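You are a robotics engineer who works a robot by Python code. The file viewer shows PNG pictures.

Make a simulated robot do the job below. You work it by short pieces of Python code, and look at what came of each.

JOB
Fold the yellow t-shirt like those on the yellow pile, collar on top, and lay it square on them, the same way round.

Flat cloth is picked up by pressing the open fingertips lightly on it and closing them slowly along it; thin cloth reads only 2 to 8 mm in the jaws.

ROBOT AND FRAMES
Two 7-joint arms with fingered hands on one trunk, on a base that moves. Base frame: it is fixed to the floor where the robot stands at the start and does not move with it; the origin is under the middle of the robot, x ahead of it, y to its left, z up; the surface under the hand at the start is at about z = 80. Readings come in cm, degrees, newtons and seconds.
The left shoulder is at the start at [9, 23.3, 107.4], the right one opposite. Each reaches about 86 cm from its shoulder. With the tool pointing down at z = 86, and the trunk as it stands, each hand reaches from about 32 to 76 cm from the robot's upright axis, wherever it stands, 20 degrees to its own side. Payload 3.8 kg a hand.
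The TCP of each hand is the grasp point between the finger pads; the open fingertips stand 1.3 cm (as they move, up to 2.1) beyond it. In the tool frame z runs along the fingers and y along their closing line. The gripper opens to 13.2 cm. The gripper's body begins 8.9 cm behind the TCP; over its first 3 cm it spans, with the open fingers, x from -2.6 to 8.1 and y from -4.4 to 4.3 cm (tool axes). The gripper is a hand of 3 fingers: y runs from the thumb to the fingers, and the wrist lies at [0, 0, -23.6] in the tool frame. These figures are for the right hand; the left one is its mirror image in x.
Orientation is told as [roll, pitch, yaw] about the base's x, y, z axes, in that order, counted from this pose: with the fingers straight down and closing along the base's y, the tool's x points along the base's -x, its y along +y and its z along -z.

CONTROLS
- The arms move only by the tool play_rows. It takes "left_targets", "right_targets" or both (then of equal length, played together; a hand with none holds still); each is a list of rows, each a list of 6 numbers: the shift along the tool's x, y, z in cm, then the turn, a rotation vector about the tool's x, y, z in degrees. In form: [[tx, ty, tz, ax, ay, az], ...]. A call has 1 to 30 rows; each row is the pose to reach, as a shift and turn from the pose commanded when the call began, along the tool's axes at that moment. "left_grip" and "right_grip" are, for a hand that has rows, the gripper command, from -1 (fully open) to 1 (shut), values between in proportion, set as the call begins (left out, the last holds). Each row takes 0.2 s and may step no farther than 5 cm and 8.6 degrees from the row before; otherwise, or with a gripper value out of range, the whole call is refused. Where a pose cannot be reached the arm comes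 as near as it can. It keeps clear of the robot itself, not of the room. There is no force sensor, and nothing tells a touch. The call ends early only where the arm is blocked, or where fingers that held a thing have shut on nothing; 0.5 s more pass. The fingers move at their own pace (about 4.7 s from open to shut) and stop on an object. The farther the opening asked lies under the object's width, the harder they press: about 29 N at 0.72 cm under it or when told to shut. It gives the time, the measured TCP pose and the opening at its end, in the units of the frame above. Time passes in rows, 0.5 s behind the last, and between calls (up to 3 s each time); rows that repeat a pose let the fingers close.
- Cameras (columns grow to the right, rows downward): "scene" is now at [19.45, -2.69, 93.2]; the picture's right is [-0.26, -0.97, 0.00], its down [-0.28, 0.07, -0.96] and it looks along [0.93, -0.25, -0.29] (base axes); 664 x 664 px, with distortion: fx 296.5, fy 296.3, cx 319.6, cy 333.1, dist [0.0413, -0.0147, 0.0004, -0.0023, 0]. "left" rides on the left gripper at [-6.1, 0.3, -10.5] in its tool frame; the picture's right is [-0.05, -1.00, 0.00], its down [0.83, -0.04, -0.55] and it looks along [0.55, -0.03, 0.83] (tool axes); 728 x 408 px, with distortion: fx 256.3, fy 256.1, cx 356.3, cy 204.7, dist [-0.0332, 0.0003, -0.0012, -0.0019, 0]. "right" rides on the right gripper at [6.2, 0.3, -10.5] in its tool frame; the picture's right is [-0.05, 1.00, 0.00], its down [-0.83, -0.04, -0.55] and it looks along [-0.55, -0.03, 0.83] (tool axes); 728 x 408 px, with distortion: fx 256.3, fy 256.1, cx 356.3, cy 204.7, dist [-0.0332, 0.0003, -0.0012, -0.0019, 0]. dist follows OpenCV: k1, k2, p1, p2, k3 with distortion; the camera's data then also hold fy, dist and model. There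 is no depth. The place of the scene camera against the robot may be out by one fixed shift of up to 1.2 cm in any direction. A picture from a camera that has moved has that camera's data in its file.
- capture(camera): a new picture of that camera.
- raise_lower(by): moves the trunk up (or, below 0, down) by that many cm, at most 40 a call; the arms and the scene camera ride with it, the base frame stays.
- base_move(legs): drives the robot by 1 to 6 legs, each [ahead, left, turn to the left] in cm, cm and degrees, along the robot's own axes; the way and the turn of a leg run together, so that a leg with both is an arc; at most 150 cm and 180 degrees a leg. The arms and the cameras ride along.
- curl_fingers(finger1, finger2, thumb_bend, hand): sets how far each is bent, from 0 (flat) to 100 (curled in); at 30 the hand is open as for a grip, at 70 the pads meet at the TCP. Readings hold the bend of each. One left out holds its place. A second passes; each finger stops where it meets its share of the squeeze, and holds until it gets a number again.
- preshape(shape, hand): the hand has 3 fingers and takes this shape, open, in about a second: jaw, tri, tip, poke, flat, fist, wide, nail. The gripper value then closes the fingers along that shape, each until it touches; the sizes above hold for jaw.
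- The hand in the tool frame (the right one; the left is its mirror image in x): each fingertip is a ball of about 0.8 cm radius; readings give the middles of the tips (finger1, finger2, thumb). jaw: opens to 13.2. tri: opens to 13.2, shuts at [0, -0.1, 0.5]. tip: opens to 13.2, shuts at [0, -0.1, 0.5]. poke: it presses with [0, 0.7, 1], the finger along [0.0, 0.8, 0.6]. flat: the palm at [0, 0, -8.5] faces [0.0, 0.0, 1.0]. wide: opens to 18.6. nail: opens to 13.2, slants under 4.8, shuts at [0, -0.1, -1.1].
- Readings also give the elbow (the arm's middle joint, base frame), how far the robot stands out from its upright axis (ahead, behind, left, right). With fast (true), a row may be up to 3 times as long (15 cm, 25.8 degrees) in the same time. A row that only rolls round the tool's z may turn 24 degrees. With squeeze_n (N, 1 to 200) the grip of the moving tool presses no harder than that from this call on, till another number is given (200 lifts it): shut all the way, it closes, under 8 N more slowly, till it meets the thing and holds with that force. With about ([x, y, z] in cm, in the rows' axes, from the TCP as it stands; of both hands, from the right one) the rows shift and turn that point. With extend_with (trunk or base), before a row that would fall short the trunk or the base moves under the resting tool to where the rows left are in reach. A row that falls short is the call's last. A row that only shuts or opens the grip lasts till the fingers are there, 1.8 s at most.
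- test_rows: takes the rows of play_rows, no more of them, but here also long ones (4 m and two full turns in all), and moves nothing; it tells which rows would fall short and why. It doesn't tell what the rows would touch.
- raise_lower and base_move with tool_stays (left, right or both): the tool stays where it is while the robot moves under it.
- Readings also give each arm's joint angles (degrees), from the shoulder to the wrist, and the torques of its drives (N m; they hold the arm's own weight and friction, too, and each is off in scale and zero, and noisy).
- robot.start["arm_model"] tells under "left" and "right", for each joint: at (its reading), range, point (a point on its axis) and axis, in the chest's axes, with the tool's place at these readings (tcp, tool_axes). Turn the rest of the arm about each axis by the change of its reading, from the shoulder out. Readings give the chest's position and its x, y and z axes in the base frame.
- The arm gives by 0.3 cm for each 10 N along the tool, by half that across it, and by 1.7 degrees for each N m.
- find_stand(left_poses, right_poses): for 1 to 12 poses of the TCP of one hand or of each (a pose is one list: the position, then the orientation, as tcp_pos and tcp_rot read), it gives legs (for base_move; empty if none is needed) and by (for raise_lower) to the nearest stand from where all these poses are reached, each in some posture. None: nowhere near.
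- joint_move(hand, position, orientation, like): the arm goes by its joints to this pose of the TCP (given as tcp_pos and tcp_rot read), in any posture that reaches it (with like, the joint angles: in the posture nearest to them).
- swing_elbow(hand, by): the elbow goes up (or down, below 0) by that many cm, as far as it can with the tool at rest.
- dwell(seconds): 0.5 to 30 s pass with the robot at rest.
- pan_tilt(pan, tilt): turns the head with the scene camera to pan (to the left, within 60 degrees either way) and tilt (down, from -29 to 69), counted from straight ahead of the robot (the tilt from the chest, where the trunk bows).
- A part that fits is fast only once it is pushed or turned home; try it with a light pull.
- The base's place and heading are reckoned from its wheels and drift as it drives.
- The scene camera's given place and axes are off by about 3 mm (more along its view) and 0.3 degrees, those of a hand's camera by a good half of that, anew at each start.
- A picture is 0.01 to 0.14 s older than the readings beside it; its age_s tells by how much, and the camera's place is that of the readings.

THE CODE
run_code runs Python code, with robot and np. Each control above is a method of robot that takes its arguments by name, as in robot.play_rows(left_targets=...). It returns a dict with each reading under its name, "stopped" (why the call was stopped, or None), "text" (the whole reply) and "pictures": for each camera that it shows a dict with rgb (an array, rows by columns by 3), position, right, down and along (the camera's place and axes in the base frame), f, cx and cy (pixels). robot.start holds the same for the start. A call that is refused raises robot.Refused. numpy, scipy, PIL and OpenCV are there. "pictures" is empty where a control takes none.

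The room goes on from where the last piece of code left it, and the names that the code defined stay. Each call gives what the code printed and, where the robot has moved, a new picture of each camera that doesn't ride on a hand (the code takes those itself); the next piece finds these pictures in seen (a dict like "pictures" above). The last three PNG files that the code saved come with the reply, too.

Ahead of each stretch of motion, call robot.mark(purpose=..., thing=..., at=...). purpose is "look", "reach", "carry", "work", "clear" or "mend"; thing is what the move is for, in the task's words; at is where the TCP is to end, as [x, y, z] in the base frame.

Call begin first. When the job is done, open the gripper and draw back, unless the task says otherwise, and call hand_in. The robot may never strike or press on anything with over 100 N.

Request:
begin()

```text
The code runs in /workdir/runs/start0.
time_s: 0.0
left_tcp_pos: [36.28, 7.08, 100.0]
left_tcp_rot: [-0.1, 0.0, -0.3]
left_opening: 13.19
left_shape: jaw
left_bend: [30.0, 30.0, 30.0]
left_fingertips: [[-1.24, 7.41, 0.5], [1.14, 7.38, 0.5], [-0.01, -7.49, 0.41]]
left_joint angles: [132.1, 59.4, -66.9, 121.3, -62.7, 95.8, 4.3]
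left_joint torques: [13.76, 3.18, 6.38, -2.33, -0.14, 0.03, 0.05]
left_elbow: [36.0, 36.71, 119.21]
right_tcp_pos: [47.88, -40.14, 107.74]
right_tcp_rot: [0.0, 0.2, -0.3]
right_opening: 13.19
right_shape: jaw
right_bend: [30.0, 30.0, 30.0]
right_fingertips: [[1.25, 7.45, 0.49], [-1.21, 7.39, 0.45], [-0.02, -7.52, 0.4]]
right_joint angles: [156.9, 11.9, 106.7, 88.0, -124.7, -95.9, -155.6]
right_joint torques: [14.51, -0.17, -5.87, -1.86, -0.1, 0.03, 0.02]
right_elbow: [33.68, -14.29, 126.7]
trunk travel left (down, up): [-36.3, 11.9]
robot x, y, heading: [0.14, 0.13, -0.2]
stands out: [53.0, 28.0, 43.0, 49.0]
chest position: [4.42, 0.01, 106.17]
chest axes: [[0.8832, 0.0, -0.469], [0.0, 1.0, 0.0], [0.469, 0.0, 0.8832]]
head pan, tilt: [-14.9, 16.8]
at 0 s; pictures: scene
```

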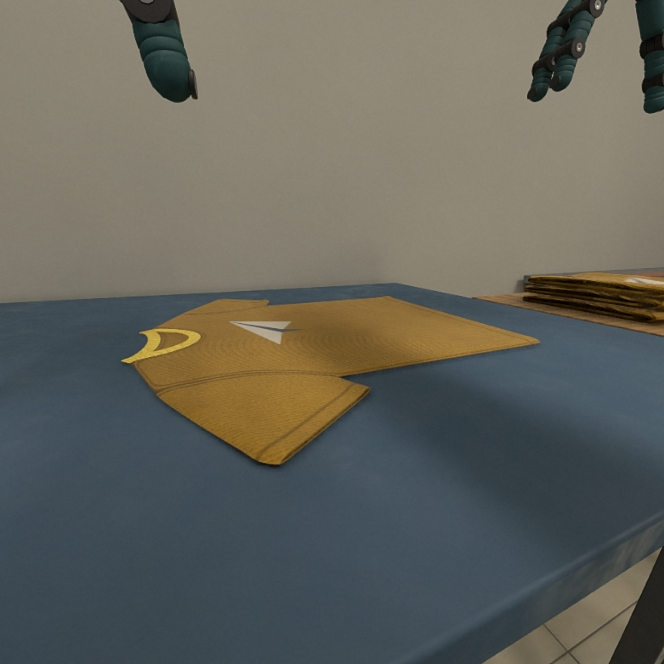

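```python
from PIL import Image
import json
print(robot.start.keys())
print(robot.start['arm_model'])
def cap(c, name=None):
    r = robot.capture(camera=c)
    p = r['pictures'][c]
    Image.fromarray(p['rgb']).save(name or f'{c}.png')
    return p
P0={}
for c in ['scene','left','right']:
    P0[c]=cap(c)
    print(c,{k:v for k,v in P0[c].items() if k!='rgb'})
```

```text
dict_keys(['stopped', 'text', 'time_s', 'left_tcp_pos', 'left_tcp_rot', 'left_opening', 'left_shape', 'left_bend', 'left_fingertips', 'left_joint angles', 'left_joint torques', 'left_elbow', 'right_tcp_pos', 'right_tcp_rot', 'right_opening', 'right_shape', 'right_bend', 'right_fingertips', 'right_joint angles', 'right_joint torques', 'right_elbow', 'trunk travel left (down, up)', 'robot x, y, heading', 'stands out', 'chest position', 'chest axes', 'head pan, tilt', 'pictures', 'arm_model'])
{'left': {'at': [132.13, 59.36, -66.92, 121.34, -62.68, 95.84, 4.33], 'range': [[-66.0, 170.0], [-23.0, 147.0], [-147.0, 147.0], [2.0, 144.0], [-164.0, 164.0], [-115.0, 115.0], [-172.0, 172.0]], 'point': [[2.0, 17.39, 0.0], [3.51, 23.28, 3.26], [8.83, 28.07, 9.77], [21.81, 36.68, 26.36], [22.37, 27.16, 29.29], [19.95, 7.1, 30.36], [22.53, 7.09, 25.5]], 'axis': [[0.0, -0.9553, -0.2955], [-0.6708, -0.2192, 0.7085], [-0.5497, -0.4944, -0.6734], [0.8122, -0.1281, -0.5691], [0.1193, 0.9915, -0.0529], [0.8801, -0.0809, 0.4679], [-0.4694, 0.0009, 0.883]], 'slides': [False, False, False, False, False, False, False], 'tcp': [31.05, 7.08, 9.49], 'tool_axes': [[-0.883, 0.0054, -0.4694], [0.0052, 1.0, 0.0018], [0.4694, -0.0009, -0.883]]}, 'right': {'at': [156.93, 11.9, 106.68, 88.0, -124.67, -95.94, -155.57], 'range': [[-66.0, 170.0], [-23.0, 147.0], [-147.0, 147.0], [2.0, 144.0], [-164.0, 164.0], [-115.0, 115.0], [-172.0, 172.0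]], 'point': [[2.0, -17.39, 0.0], [2.8, -23.13, 3.74], [6.57, -19.66, 11.94], [16.26, -14.29, 31.83], [20.36, -21.78, 36.99], [26.67, -40.14, 42.68], [29.23, -40.14, 37.81]], 'axis': [[0.0, -0.9553, 0.2955], [0.9201, -0.1158, -0.3743], [0.3901, 0.3588, 0.848], [0.871, 0.155, -0.4663], [0.3121, -0.9074, 0.2814], [-0.8075, -0.4094, -0.4246], [0.4655, -0.0004, -0.885]], 'slides': [False, False, False, False, False, False, False], 'tcp': [37.67, -40.15, 21.76], 'tool_axes': [[-0.885, 0.0046, -0.4655], [0.0043, 1.0, 0.0018], [0.4655, -0.0004, -0.885]]}}
scene {'position': array([19.45, -2.69, 93.2 ]), 'right': array([-0.2568, -0.9665,  0.    ]), 'down': array([-0.2791,  0.0741, -0.9574]), 'along': array([ 0.9253, -0.2458, -0.2888]), 'f': 296.5, 'cx': 319.6, 'cy': 333.1, 'fy': 296.3, 'dist': array([ 0.0413, -0.0147,  0.0004, -0.0023,  0.    ]), 'model': 'radial', 'age_s': 0.085}
left {'position': array([ 42.32,   7.45, 110.47]), 'right': array([ 0.0474, -0.9989,  0.0011]), 'down': array([-0.8305, -0.0388,  0.5556]), 'along': array([-0.555 , -0.0272, -0.8314]), 'f': 256.3, 'cx': 356.3, 'cy': 204.7, 'fy': 256.1, 'dist': array([-0.0332,  0.0003, -0.0012, -0.0019,  0.    ]), 'model': 'radial', 'age_s': 0.077}
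right {'position': array([ 41.79, -39.72, 118.12]), 'right': array([ 5.580e-02,  9.984e-01, -9.000e-04]), 'down': array([ 0.8331, -0.0461,  0.5513]), 'along': array([ 0.5503, -0.0315, -0.8344]), 'f': 256.3, 'cx': 356.3, 'cy': 204.7, 'fy': 256.1, 'dist': array([-0.0332,  0.0003, -0.0012, -0.0019,  0.    ]), 'model': 'radial', 'age_s': 0.096}
at 0 s; pictures: scene.png, left.png, right.png
```

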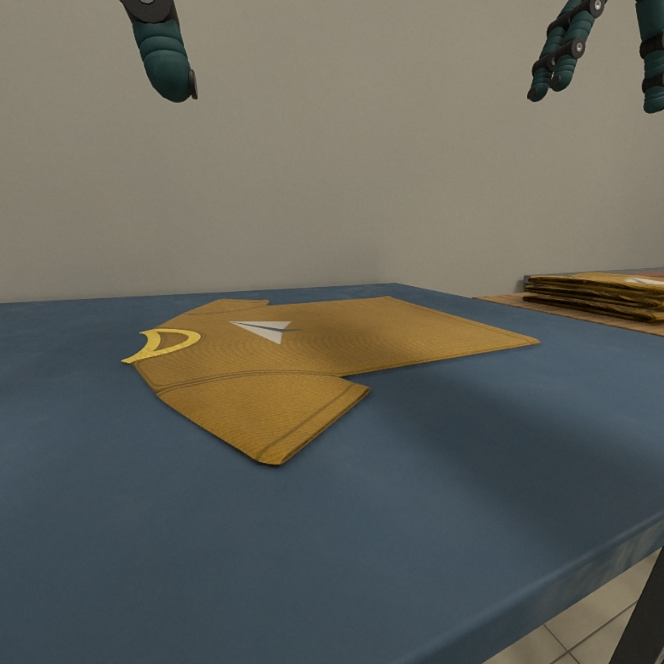

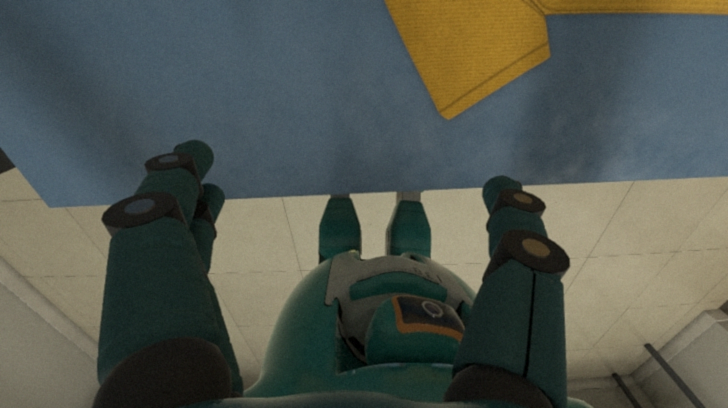

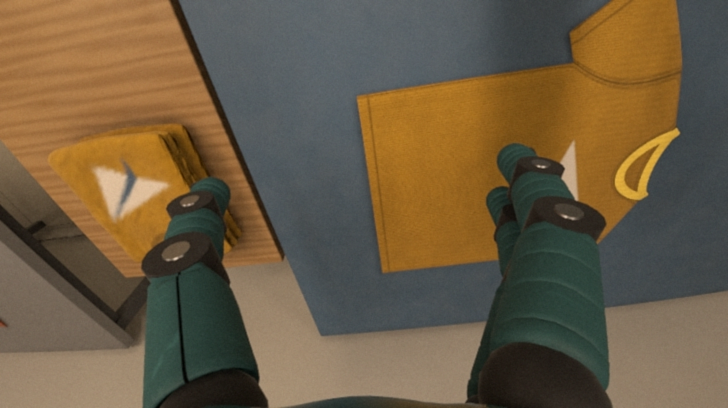

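```python
import cv2
def proj(p, X):
    X=np.asarray(X,float); d=X-p['position']
    x=d@p['right']; y=d@p['down']; z=d@p['along']
    x=x/z; y=y/z
    k1,k2,p1,p2,k3=p['dist']
    r2=x*x+y*y
    s=1+k1*r2+k2*r2*r2+k3*r2**3
    xd=x*s+2*p1*x*y+p2*(r2+2*x*x); yd=y*s+p1*(r2+2*y*y)+2*p2*x*y
    u=p['f']*xd+p['cx']; v=p['fy']*yd+p['cy']
    bad=(z<=0.5)|(r2>4.5)
    return np.stack([np.where(bad,-1,u),np.where(bad,-1,v)],-1)
def ray(p,u,v):
    K=np.array([[p['f'],0,p['cx']],[0,p['fy'],p['cy']],[0,0,1]])
    q=cv2.undistortPointsIter(np.array([[[u,v]]],float),K,np.array(p['dist']),None,None,(3,100,1e-9))[0,0]
    d=q[0]*p['right']+q[1]*p['down']+p['along']
    return d/np.linalg.norm(d)
def onz(p,u,v,z=80):
    d=ray(p,u,v); return p['position']+d*(z-p['position'][2])/d[2]
def tri(obs):
    A=np.zeros((3,3));b=np.zeros(3)
    for p,u,v in obs:
        d=ray(p,u,v);M=np.eye(3)-np.outer(d,d);A+=M;b+=M@p['position']
    X=np.linalg.solve(A,b)
    return X,[float(np.linalg.norm(proj(p,X)-[u,v])) for p,u,v in obs]
def top(p,z=80,xr=(15,115),yr=(-110,50),s=7,grid=10):
    xs=np.arange(xr[1],xr[0],-1/s); ys=np.arange(yr[1],yr[0],-1/s)
    Xg,Yg=np.meshgrid(xs,ys,indexing='ij')
    uv=proj(p,np.stack([Xg,Yg,np.full_like(Xg,z)],-1)).astype(np.float32)
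    im=cv2.remap(p['rgb'],uv[...,0],uv[...,1],cv2.INTER_CUBIC).copy()
    if grid:
        ov=im.copy()
        for x in range(int(np.ceil(xr[0]/grid))*grid,int(xr[1])+1,grid):
            r=int((xr[1]-x)*s); cv2.line(ov,(0,r),(im.shape[1],r),(255,255,255),1)
        for y in range(int(np.ceil(yr[0]/grid))*grid,int(yr[1])+1,grid):
            c=int((yr[1]-y)*s); cv2.line(ov,(c,0),(c,im.shape[0]),(255,255,255),1)
        im=cv2.addWeighted(ov,0.3,im,0.7,0)
        for x in range(int(np.ceil(xr[0]/grid))*grid,int(xr[1])+1,grid):
            r=int((xr[1]-x)*s);cv2.putText(im,str(x),(2,r-2),0,0.4,(255,255,255),1)
        for y in range(int(np.ceil(yr[0]/grid))*grid,int(yr[1])+1,grid):
            c=int((yr[1]-y)*s);cv2.putText(im,str(y),(c+2,12),0,0.4,(255,255,255),1)
    return im
def save(im,n): Image.fromarray(im).save(n)
def crop(p,u0,v0,u1,v1,s=4):
    return cv2.resize(p['rgb'][v0:v1,u0:u1],None,fx=s,fy=s,interpolation=cv2.INTER_CUBIC)
save(top(P0['right']),'a.png')
save(crop(P0['right'],20,90,300,310,4),'b.png')
save(crop(P0['scene'],464,240,664,360,6),'c.png')
```

```text
at 0 s; pictures: a.png, b.png, c.png
```

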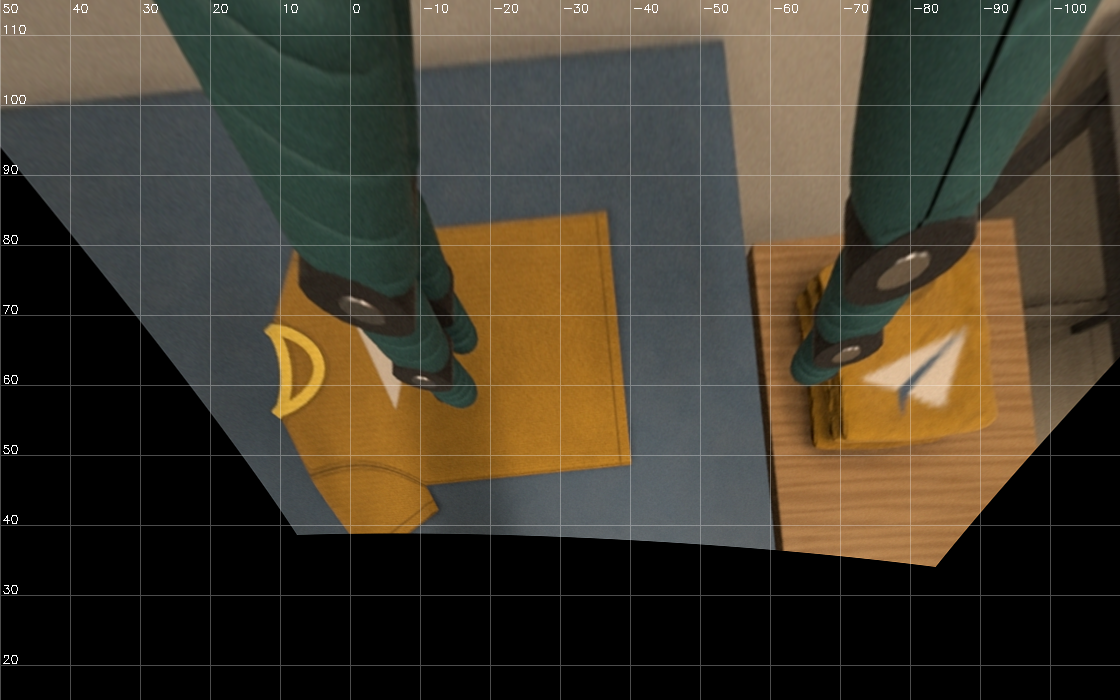

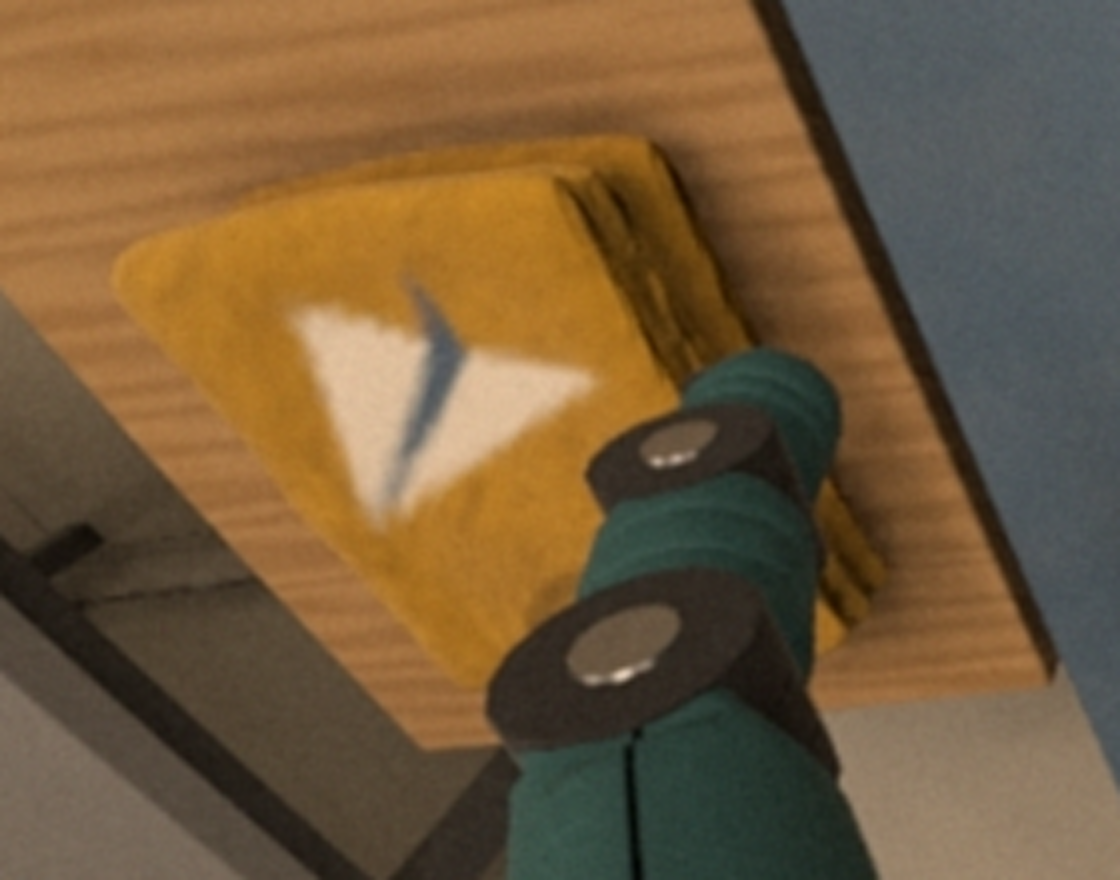

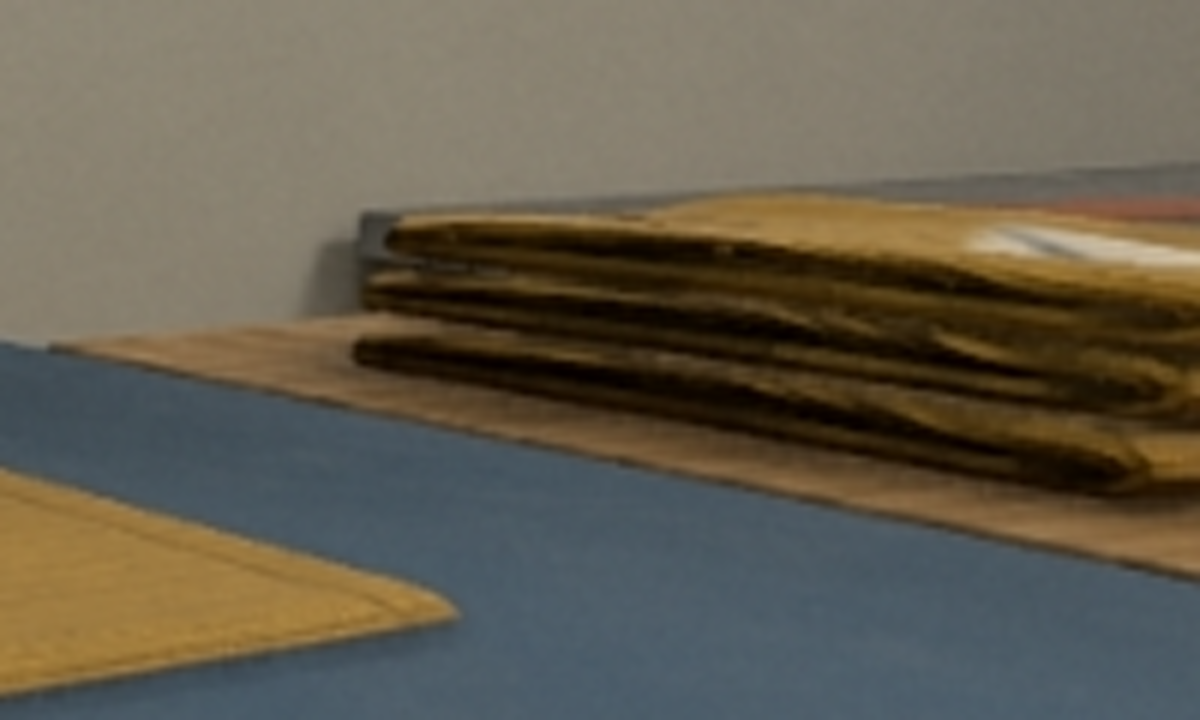

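```python
robot.mark(purpose="look", thing="yellow pile", at=[47.9,-40.1,119.6])
r=robot.raise_lower(by=11.5)
print(r['text'])
r=robot.pan_tilt(pan=-35, tilt=10)
print(r['text'])
P1={}
for c in ['left','right','scene']:
    P1[c]=cap(c)
    print(c,{k:v for k,v in P1[c].items() if k in('position','along')})
```

```text
time_s: 2.0
left_tcp_pos: [36.36, 7.12, 111.26]
left_tcp_rot: [0.0, 0.3, -0.4]
left_opening: 13.19
left_shape: jaw
left_bend: [30.0, 30.0, 30.0]
left_fingertips: [[-1.24, 7.41, 0.5], [1.14, 7.38, 0.5], [-0.01, -7.49, 0.41]]
left_joint angles: [100.4, 48.5, -56.6, 110.3, -72.5, 104.4, -3.3]
left_joint torques: [16.14, 5.36, 7.35, -0.84, 0.06, 0.17, 0.06]
left_elbow: [32.09, 35.59, 126.69]
right_tcp_pos: [48.06, -40.11, 118.97]
right_tcp_rot: [0.0, 0.6, -0.3]
right_opening: 13.19
right_shape: jaw
right_bend: [30.0, 30.0, 30.0]
right_fingertips: [[1.25, 7.45, 0.49], [-1.21, 7.39, 0.45], [-0.02, -7.52, 0.4]]
right_joint angles: [117.4, 9.3, 89.4, 73.3, -100.5, -114.2, -152.1]
right_joint torques: [17.11, 2.47, -6.53, 0.66, -0.13, -0.17, -0.01]
right_elbow: [33.0, -17.59, 130.1]
trunk travel left (down, up): [-47.8, 0.4]
robot x, y, heading: [0.14, 0.13, -0.2]
stands out: [53.0, 28.0, 42.0, 48.0]
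chest position: [-1.35, -0.01, 118.09]
chest axes: [[0.9902, 0.0, -0.1394], [0.0, 1.0, 0.0], [0.1394, 0.0, 0.9902]]
head pan, tilt: [-14.9, 16.8]
time_s: 3.2
left_tcp_pos: [36.26, 7.14, 111.49]
left_tcp_rot: [0.0, 0.0, -0.4]
left_opening: 13.19
left_shape: jaw
left_bend: [30.0, 30.0, 30.0]
left_fingertips: [[-1.24, 7.41, 0.5], [1.14, 7.38, 0.5], [-0.01, -7.49, 0.41]]
left_joint angles: [100.6, 48.6, -56.5, 110.4, -72.5, 104.5, -3.2]
left_joint torques: [16.04, 4.96, 7.42, -1.22, -0.11, 0.04, 0.03]
left_elbow: [32.09, 35.6, 126.79]
right_tcp_pos: [47.89, -40.15, 119.15]
right_tcp_rot: [0.1, 0.3, -0.4]
right_opening: 13.19
right_shape: jaw
right_bend: [30.0, 30.0, 30.0]
right_fingertips: [[1.25, 7.45, 0.49], [-1.21, 7.39, 0.45], [-0.02, -7.52, 0.4]]
right_joint angles: [117.6, 9.3, 89.4, 73.5, -100.6, -114.1, -152.3]
right_joint torques: [16.55, 1.27, -5.83, 0.26, -0.1, 0.07, 0.01]
right_elbow: [32.99, -17.51, 130.2]
trunk travel left (down, up): [-47.8, 0.4]
robot x, y, heading: [0.14, 0.13, -0.2]
stands out: [53.0, 28.0, 42.0, 49.0]
chest position: [-1.46, -0.01, 118.1]
chest axes: [[0.9904, 0.0, -0.1385], [0.0, 1.0, 0.0], [0.1385, 0.0, 0.9904]]
head pan, tilt: [-35.0, 10.1]
left {'position': array([ 42.31,   7.48, 121.93]), 'along': array([-0.5559, -0.0259, -0.8309])}
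right {'position': array([ 41.81, -39.7 , 129.54]), 'along': array([ 0.5498, -0.0315, -0.8348])}
scene {'position': array([ 19.41,  -6.01, 109.38]), 'along': array([ 0.8067, -0.5644, -0.1749])}
at 3 s; pictures: scene, left.png, right.png, scene.png
```

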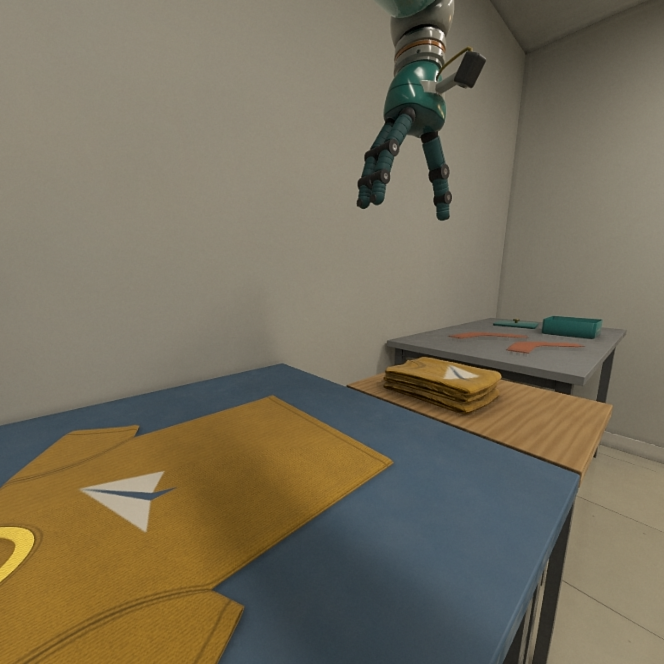

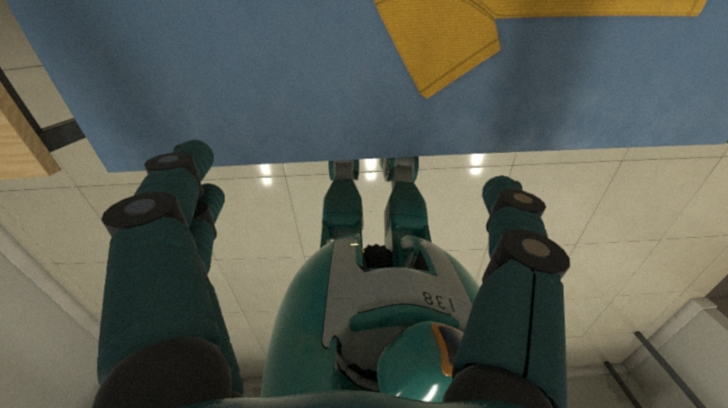

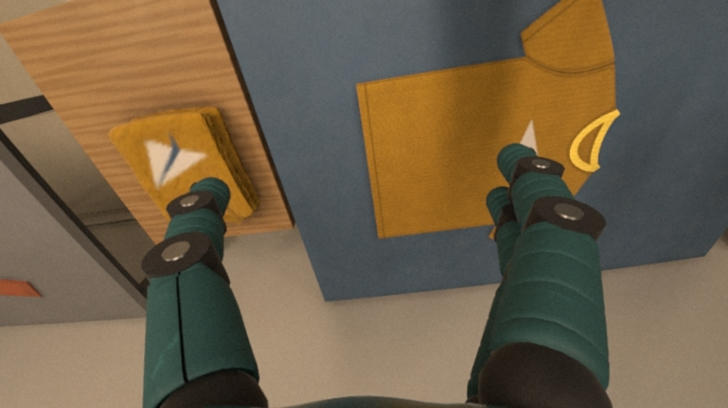

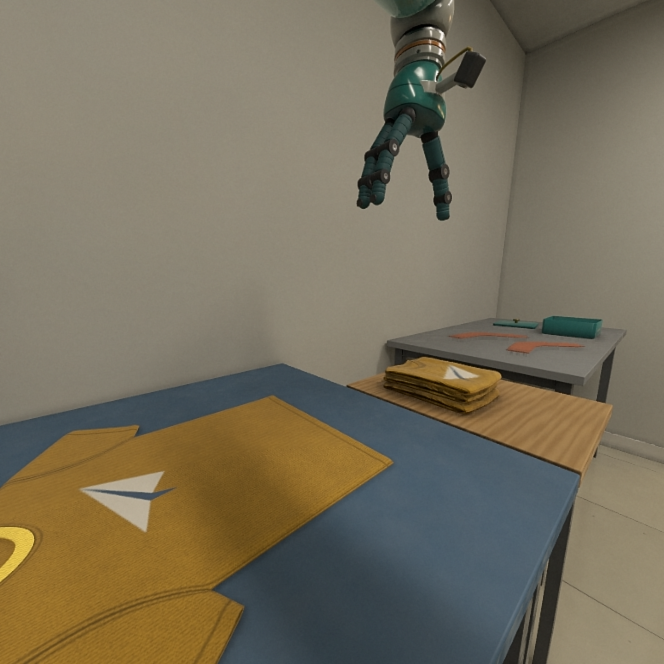

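```python
save(crop(P1['scene'],370,340,520,425,8),'a.png')
save(crop(P1['right'],95,90,275,240,6),'b.png')
save(top(P1['scene']),'c.png')
```

```text
at 3 s; pictures: a.png, b.png, c.png
```

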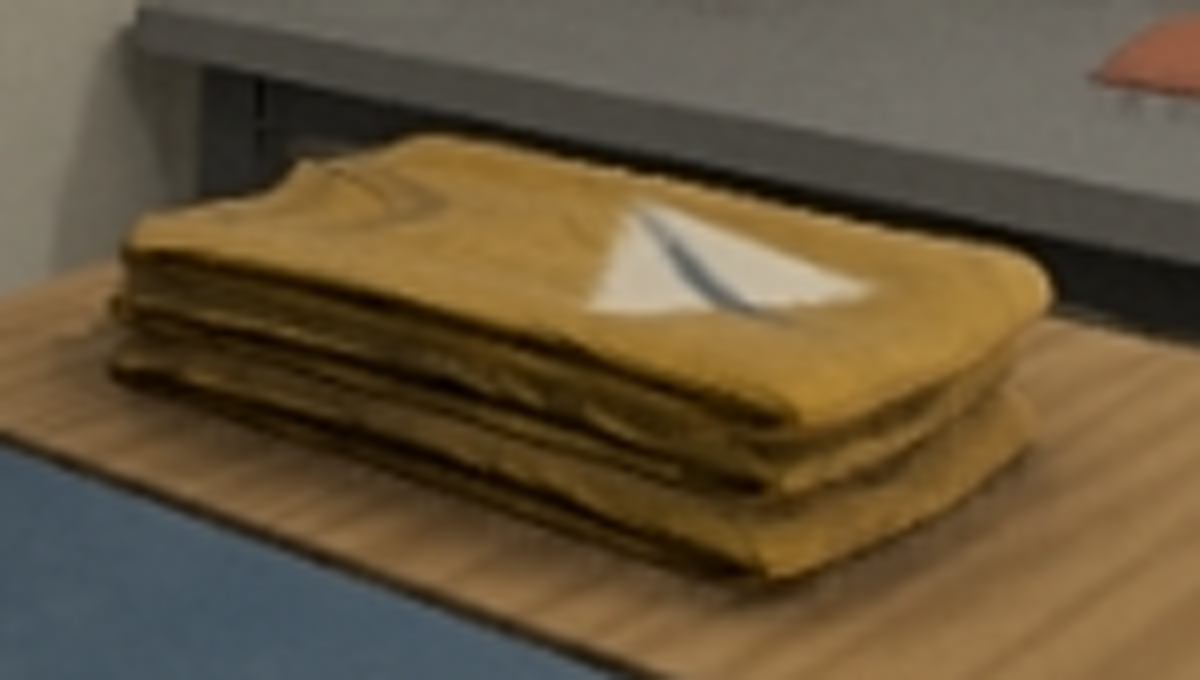

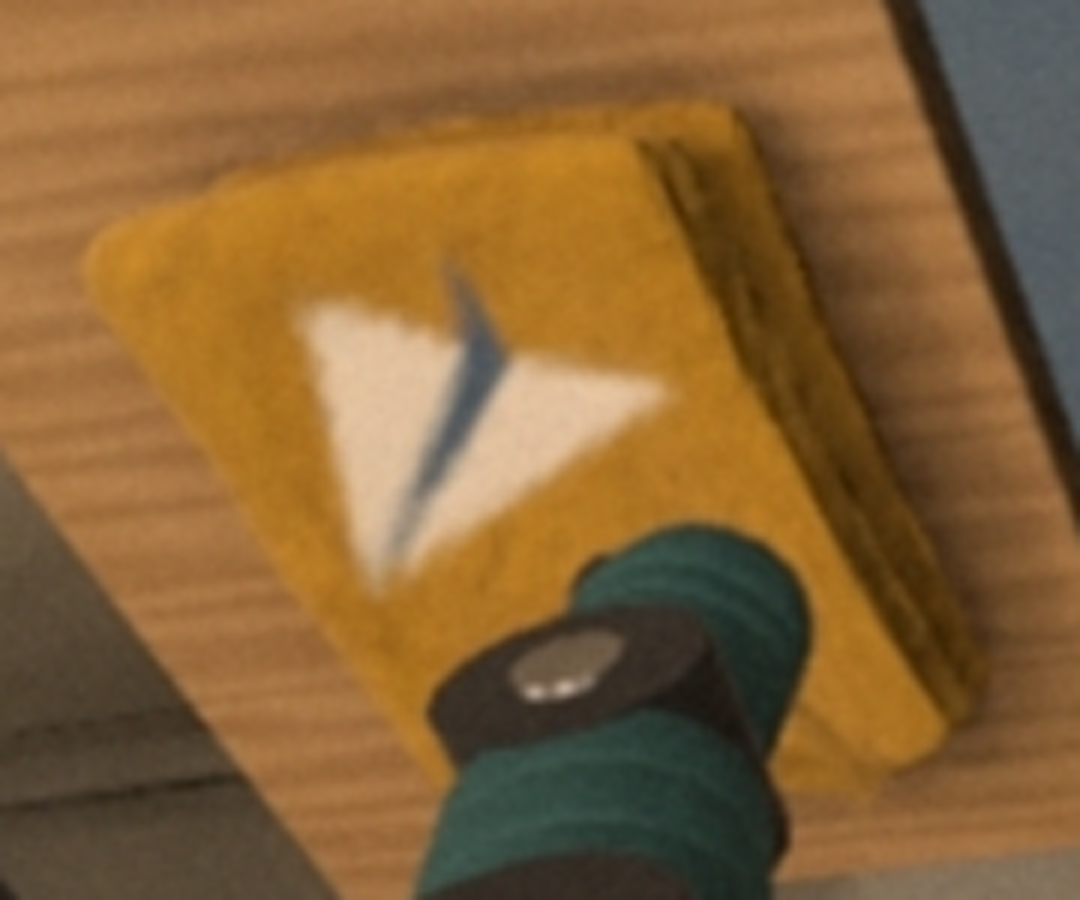

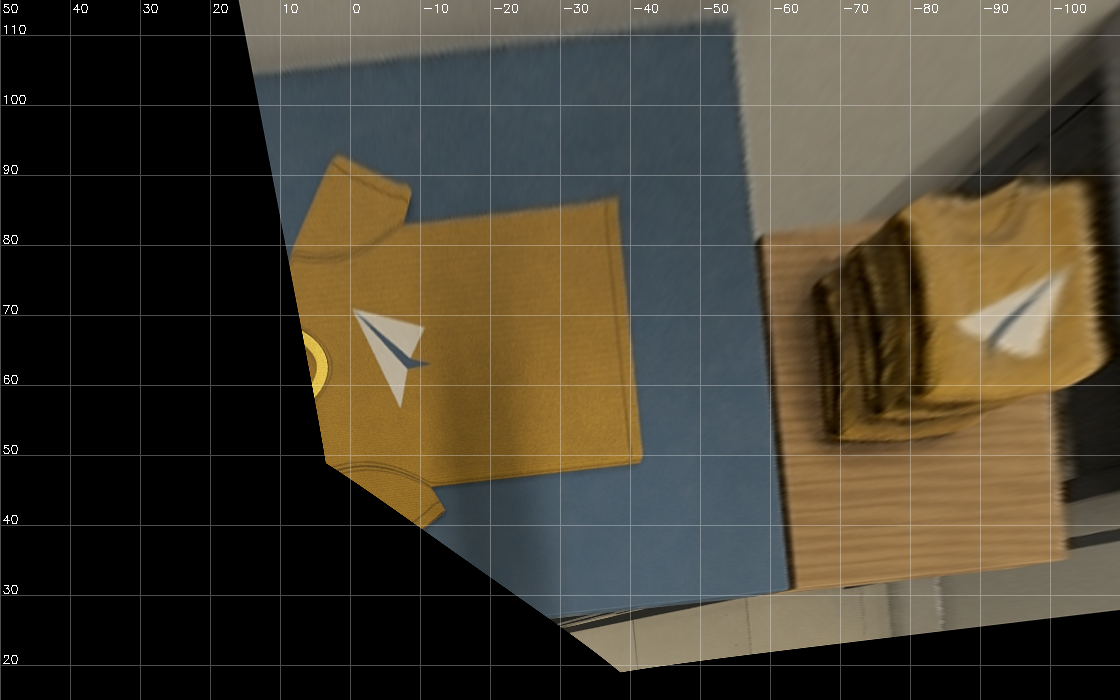

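```python
def cropg(p,u0,v0,u1,v1,s=4,g=10):
    im=crop(p,u0,v0,u1,v1,s).copy(); ov=im.copy()
    for u in range((u0//g+1)*g,u1,g):
        c=int((u-u0+0.5)*s); cv2.line(ov,(c,0),(c,im.shape[0]),(255,255,255),1)
    for v in range((v0//g+1)*g,v1,g):
        c=int((v-v0+0.5)*s); cv2.line(ov,(0,c),(im.shape[1],c),(255,255,255),1)
    im=cv2.addWeighted(ov,0.2,im,0.8,0)
    for u in range((u0//g+1)*g,u1,g):
        c=int((u-u0+0.5)*s); cv2.putText(im,str(u),(c+1,10),0,0.35,(255,255,255),1)
    for v in range((v0//g+1)*g,v1,g):
        c=int((v-v0+0.5)*s); cv2.putText(im,str(v),(1,c-1),0,0.35,(255,255,255),1)
    return im
# shirt hem corners, print points
print('hem near',tri([(P0['scene'],540,341.5),(P1['scene'],392.5,462),(P0['right'],358,96),(P1['right'],357,84)]))
print('hem far',tri([(P0['scene'],389,296.5),(P1['scene'],273,396),(P0['right'],382,272),(P1['right'],378,238)]))
print('sleeve tip',tri([(P0['scene'],277,465),(P0['left'],448,120),(P1['left'],425,98)]))
print('sleeve low',tri([(P0['scene'],371,389),(P0['left'],550,56),(P1['left'],500,50),(P1['scene'],244,606),(P0['right'],570,33),(P1['right'],521,34)]))
# pile print
print('pile nose',tri([(P0['right'],115,221),(P1['right'],158,189),(P1['scene'],449.5,365)]))
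print('pile wing',tri([(P0['right'],169,185),(P1['right'],207,155.5),(P1['scene'],443,378.5)]))
print('pile wing2',tri([(P0['right'],93,168),(P1['right'],145,141.5),(P1['scene'],478.5,375.5)]))
print('pile corner near-left top',tri([(P0['right'],159,134),(P1['right'],201,112.5),(P1['scene'],470,392.5)]))
print('pile corner near-right top',tri([(P0['right'],48,157),(P1['right'],109,133),(P1['scene'],501,375)]))
print('pile corner near-left bottom',tri([(P0['right'],182,125),(P1['right'],217,107.5),(P1['scene'],466,412)]))
print('pile far-left top',tri([(P1['right'],252,211),(P1['scene'],386,370),(P0['scene'],528.5,278)]))
print('side table far-left',tri([(P0['right'],284,259),(P1['right'],296,227),(P1['scene'],348,385),(P0['scene'],472,297.5)]))
print('table far right',tri([(P0['right'],322,335),(P1['right'],326,301),(P1['scene'],282,364),(P0['scene'],394,283)]))
print('table near left',tri([(P0['left'],50,208),(P1['left'],108,172)]), onz(P0['left'],50,208),onz(P1['left'],108,172))
save(top(P1['right'],z=80),'a.png')
save(top(P1['left'],z=80,xr=(-10,70),yr=(-70,80)),'b.png')
save(cropg(P0['scene'],100,285,400,475,4,20),'c.png')
```

```text
hem near (array([ 48.40626465, -40.09315091,  80.86203652]), [2.618671266584594, 2.0923825620844587, 2.1334828135201764, 1.963617701893663])
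hem far (array([ 83.61618218, -36.77206107,  81.07120807]), [0.8441648365077635, 0.3352682377308843, 0.6667715940509449, 1.004260485536619])
sleeve tip (array([34.62043625, -3.77158786, 80.23588623]), [5.383296849983517, 0.8204679325811103, 1.6529275630787525])
sleeve low (array([ 41.98293074, -13.08920219,  80.53193383]), [4.646336759726726, 3.720789994621716, 2.7397555243133027, 4.777147809414799, 3.2062123778601275, 3.4572482534821822])
pile nose (array([ 63.85714733, -79.93446265,  86.45967538]), [2.5566576295868897, 1.8921165604309678, 1.797030969436523])
pile wing (array([ 57.62406726, -67.33666769,  86.8471653 ]), [1.5122307081536546, 1.505124909917875, 1.7324020454574849])
pile wing2 (array([ 54.59794835, -77.64011565,  86.41511317]), [2.163844725022203, 0.8020094289604242, 0.9546375644417326])
pile corner near-left top (array([ 50.51489221, -66.01261775,  86.00271514]), [2.6024529411613777, 0.9547873875724703, 1.9866813227282119])
pile corner near-right top (array([ 52.66488993, -84.1198819 ,  85.84061475]), [2.874240273905285, 1.7091071508374112, 2.1748369172421023])
pile corner near-left bottom (array([ 50.66873989, -65.36488826,  81.77400883]), [1.6925668306271286, 1.2640072176165158, 1.9791437181755056])
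pile far-left top (array([ 70.87137899, -63.05636417,  86.05029074]), [0.40641871200051627, 1.014296081987251, 1.421505526292885])
side table far-left (array([ 79.02574387, -56.66778208,  80.85141533]), [0.8293060424446553, 1.9053723519168106, 1.899126986421664, 1.0493017649401897])
table far right (array([109.16401399, -52.69481786,  80.40197532]), [1.7502361939059752, 0.6657791232419167, 0.5634857814354846, 1.5958063842312047])
table near left (array([19.42658444, 52.34231931, 80.2177593 ]), [1.187897878103705, 0.9450873828366424]) [19.13532871 52.59120754 80.        ] [19.43412359 52.64915722 80.        ]
at 3 s; pictures: a.png, b.png, c.png
```

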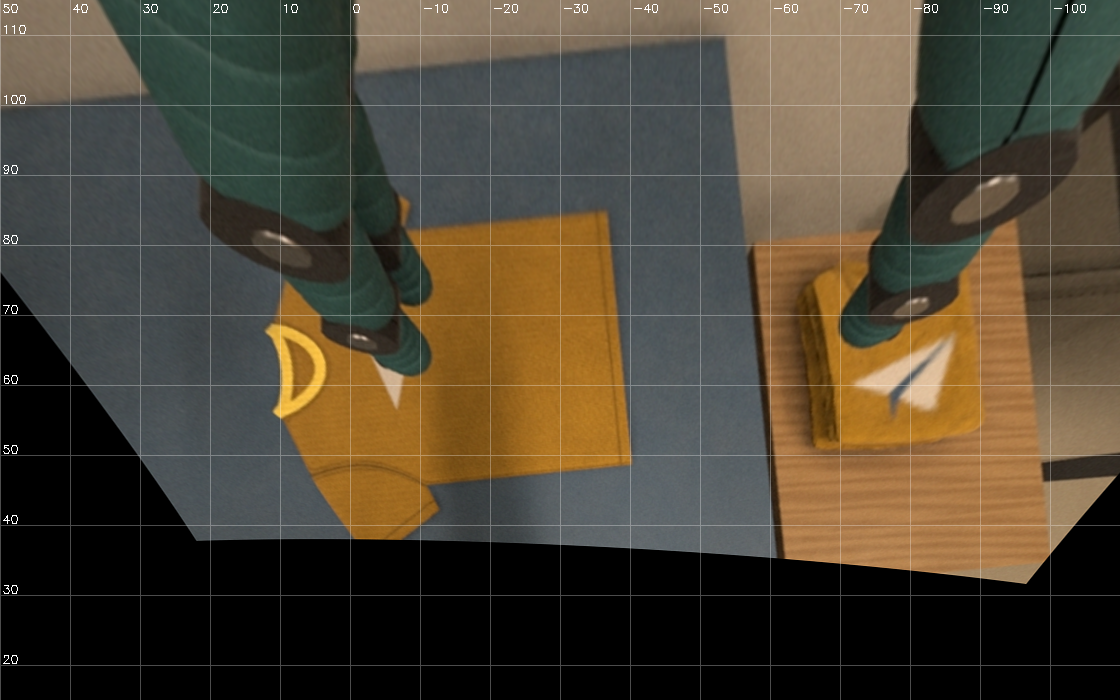

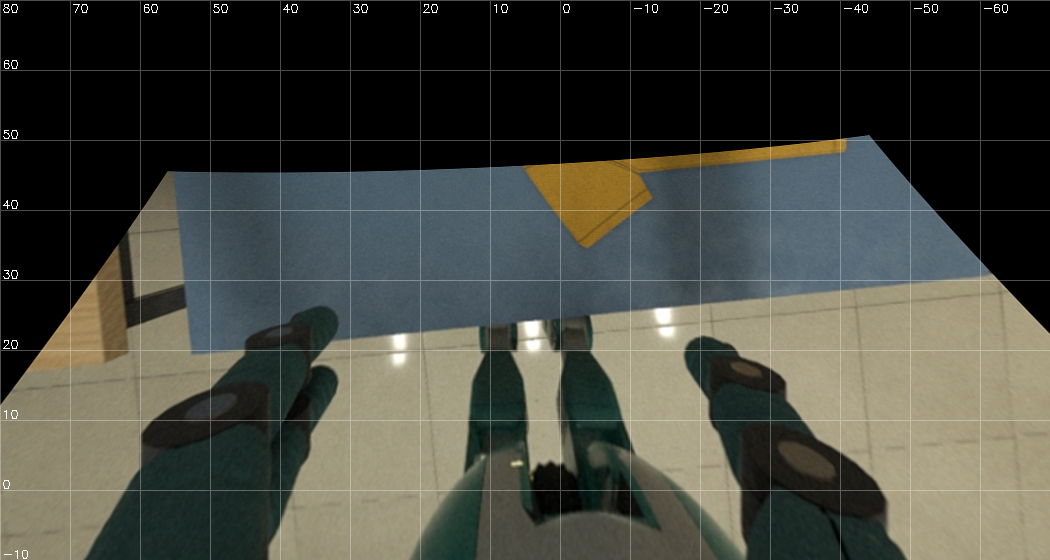

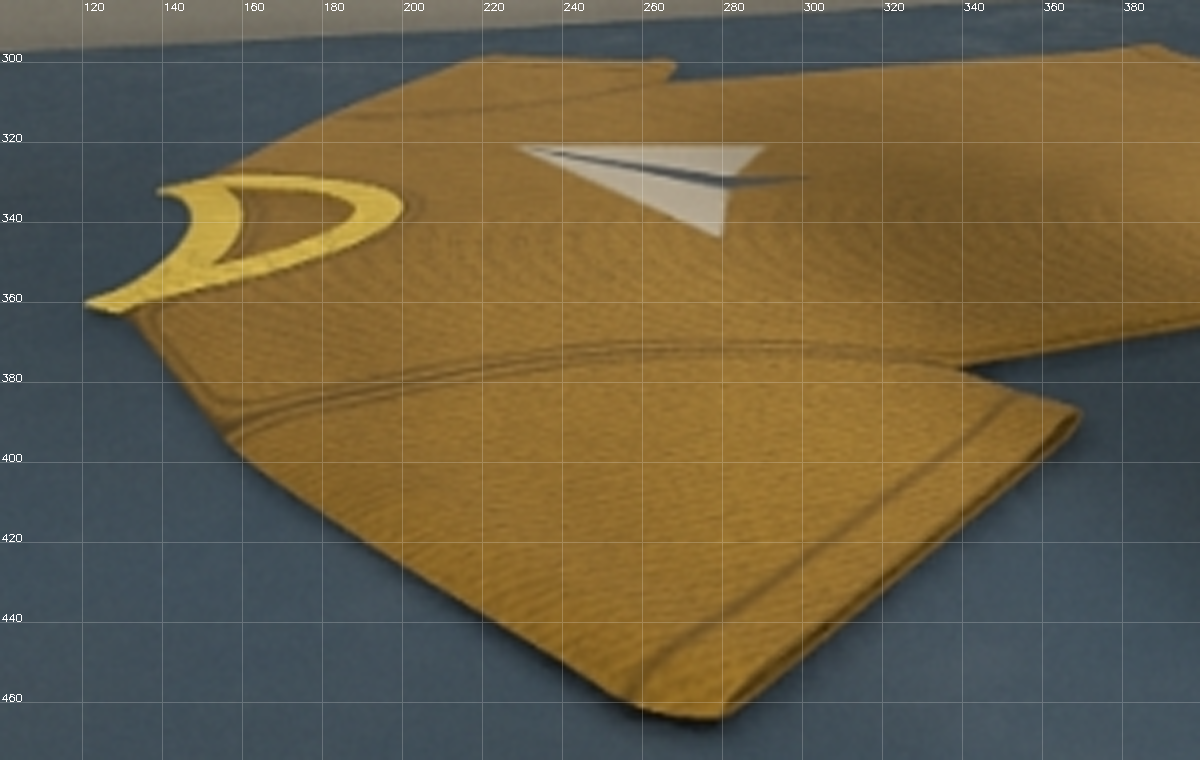

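```python
robot.mark(purpose="look", thing="yellow t-shirt and table edge", at=[47.9,-40.1,119.2])
r=robot.pan_tilt(pan=0, tilt=55)
P2={'scene':r['pictures']['scene'] if r['pictures'] else cap('scene')}
print({k:v for k,v in P2['scene'].items() if k in('position','along')})
```

```text
{'position': array([ 1.8730e+01, -1.0000e-02,  1.0179e+02]), 'along': array([ 5.740e-01, -3.000e-04, -8.189e-01])}
at 5 s; pictures: scene, scene.png
```

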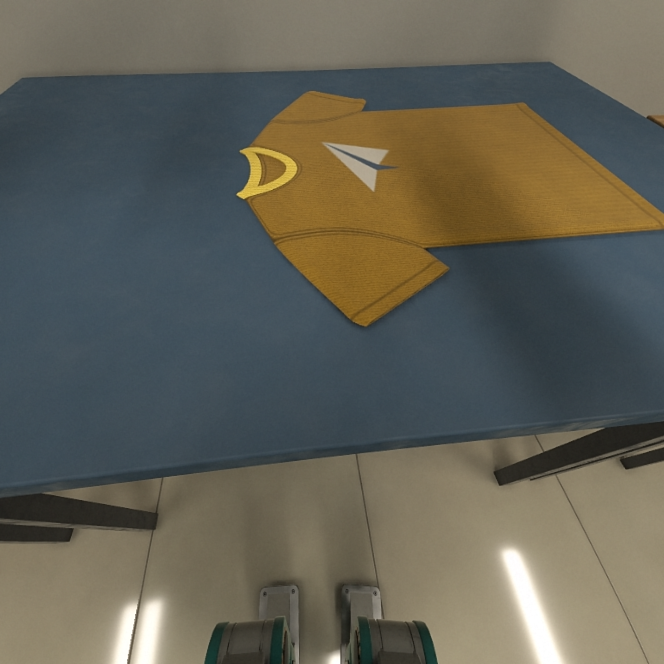

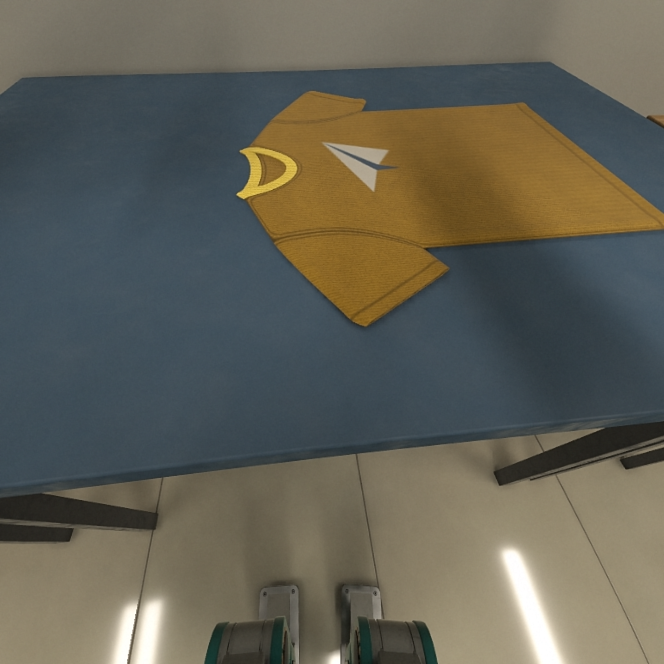

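```python
from scipy.optimize import least_squares
from scipy.spatial.transform import Rotation as Rot
views={'s0':P0['scene'],'s1':P1['scene'],'s2':P2['scene'],'l0':P0['left'],'l1':P1['left'],'r0':P0['right'],'r1':P1['right']}
def ymask(p):
    hsv=cv2.cvtColor(cv2.GaussianBlur(p['rgb'],(3,3),0),cv2.COLOR_RGB2HSV)
    rgb=p['rgb'].astype(float)
    return ((rgb[...,0]-rgb[...,2])>55)
def patchsheet(items,R=12,s=9):
    tiles=[]
    for name,k,u,v in items:
        p=views[k]
        M=np.array([[s,0,R*s-u*s],[0,s,R*s-v*s]],float)
        t=cv2.warpAffine(p['rgb'],M,(2*R*s,2*R*s),flags=cv2.INTER_CUBIC).copy()
        cv2.drawMarker(t,(R*s,R*s),(255,0,0),cv2.MARKER_CROSS,18,1)
        cv2.putText(t,f'{name} {k}',(2,12),0,0.45,(255,255,255),1); tiles.append(t)
    while len(tiles)%6: tiles.append(np.zeros_like(tiles[0]))
    return np.vstack([np.hstack(tiles[i:i+6]) for i in range(0,len(tiles),6)])
obs=[('hn','s0',540,341.5),('hn','s1',392.5,462),('hn','r0',358,96),('hn','r1',357,84),('hn','l1',698,16),
('hf','s0',389,296.5),('hf','s1',273,396),('hf','s2',524,103),('hf','r0',382,272),('hf','r1',378,238),
('sl','s0',370,388),('sl','l0',550,56),('sl','l1',500,50),('sl','s1',244,606),('sl','s2',450,268),('sl','r0',570,33),('sl','r1',521,34),
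('wg','s0',280,343.5),('wg','s1',146.5,532),('wg','s2',374,192),('wg','r0',575,140),('wg','r1',532,119),
('tf','r0',322,335),('tf','r1',326,301),('tf','s1',282,364),('tf','s0',394,283),('tf','s2',549,62),
('ct','s0',120.5,360.5),('ct','s2',236,193.5),('ct','r0',677,127),('ct','r1',617,108.5),
('ap','s0',339,376.5),('ap','s1',212.5,589),('ap','s2',424,247.5),('ap','l0',546,14),('ap','l1',496,19),('ap','r0',573,62),('ap','r1',525,56)]
save(patchsheet(obs[:18]),'a.png'); save(patchsheet(obs[18:]),'b.png')
```

```text
at 5 s; pictures: a.png, b.png
```

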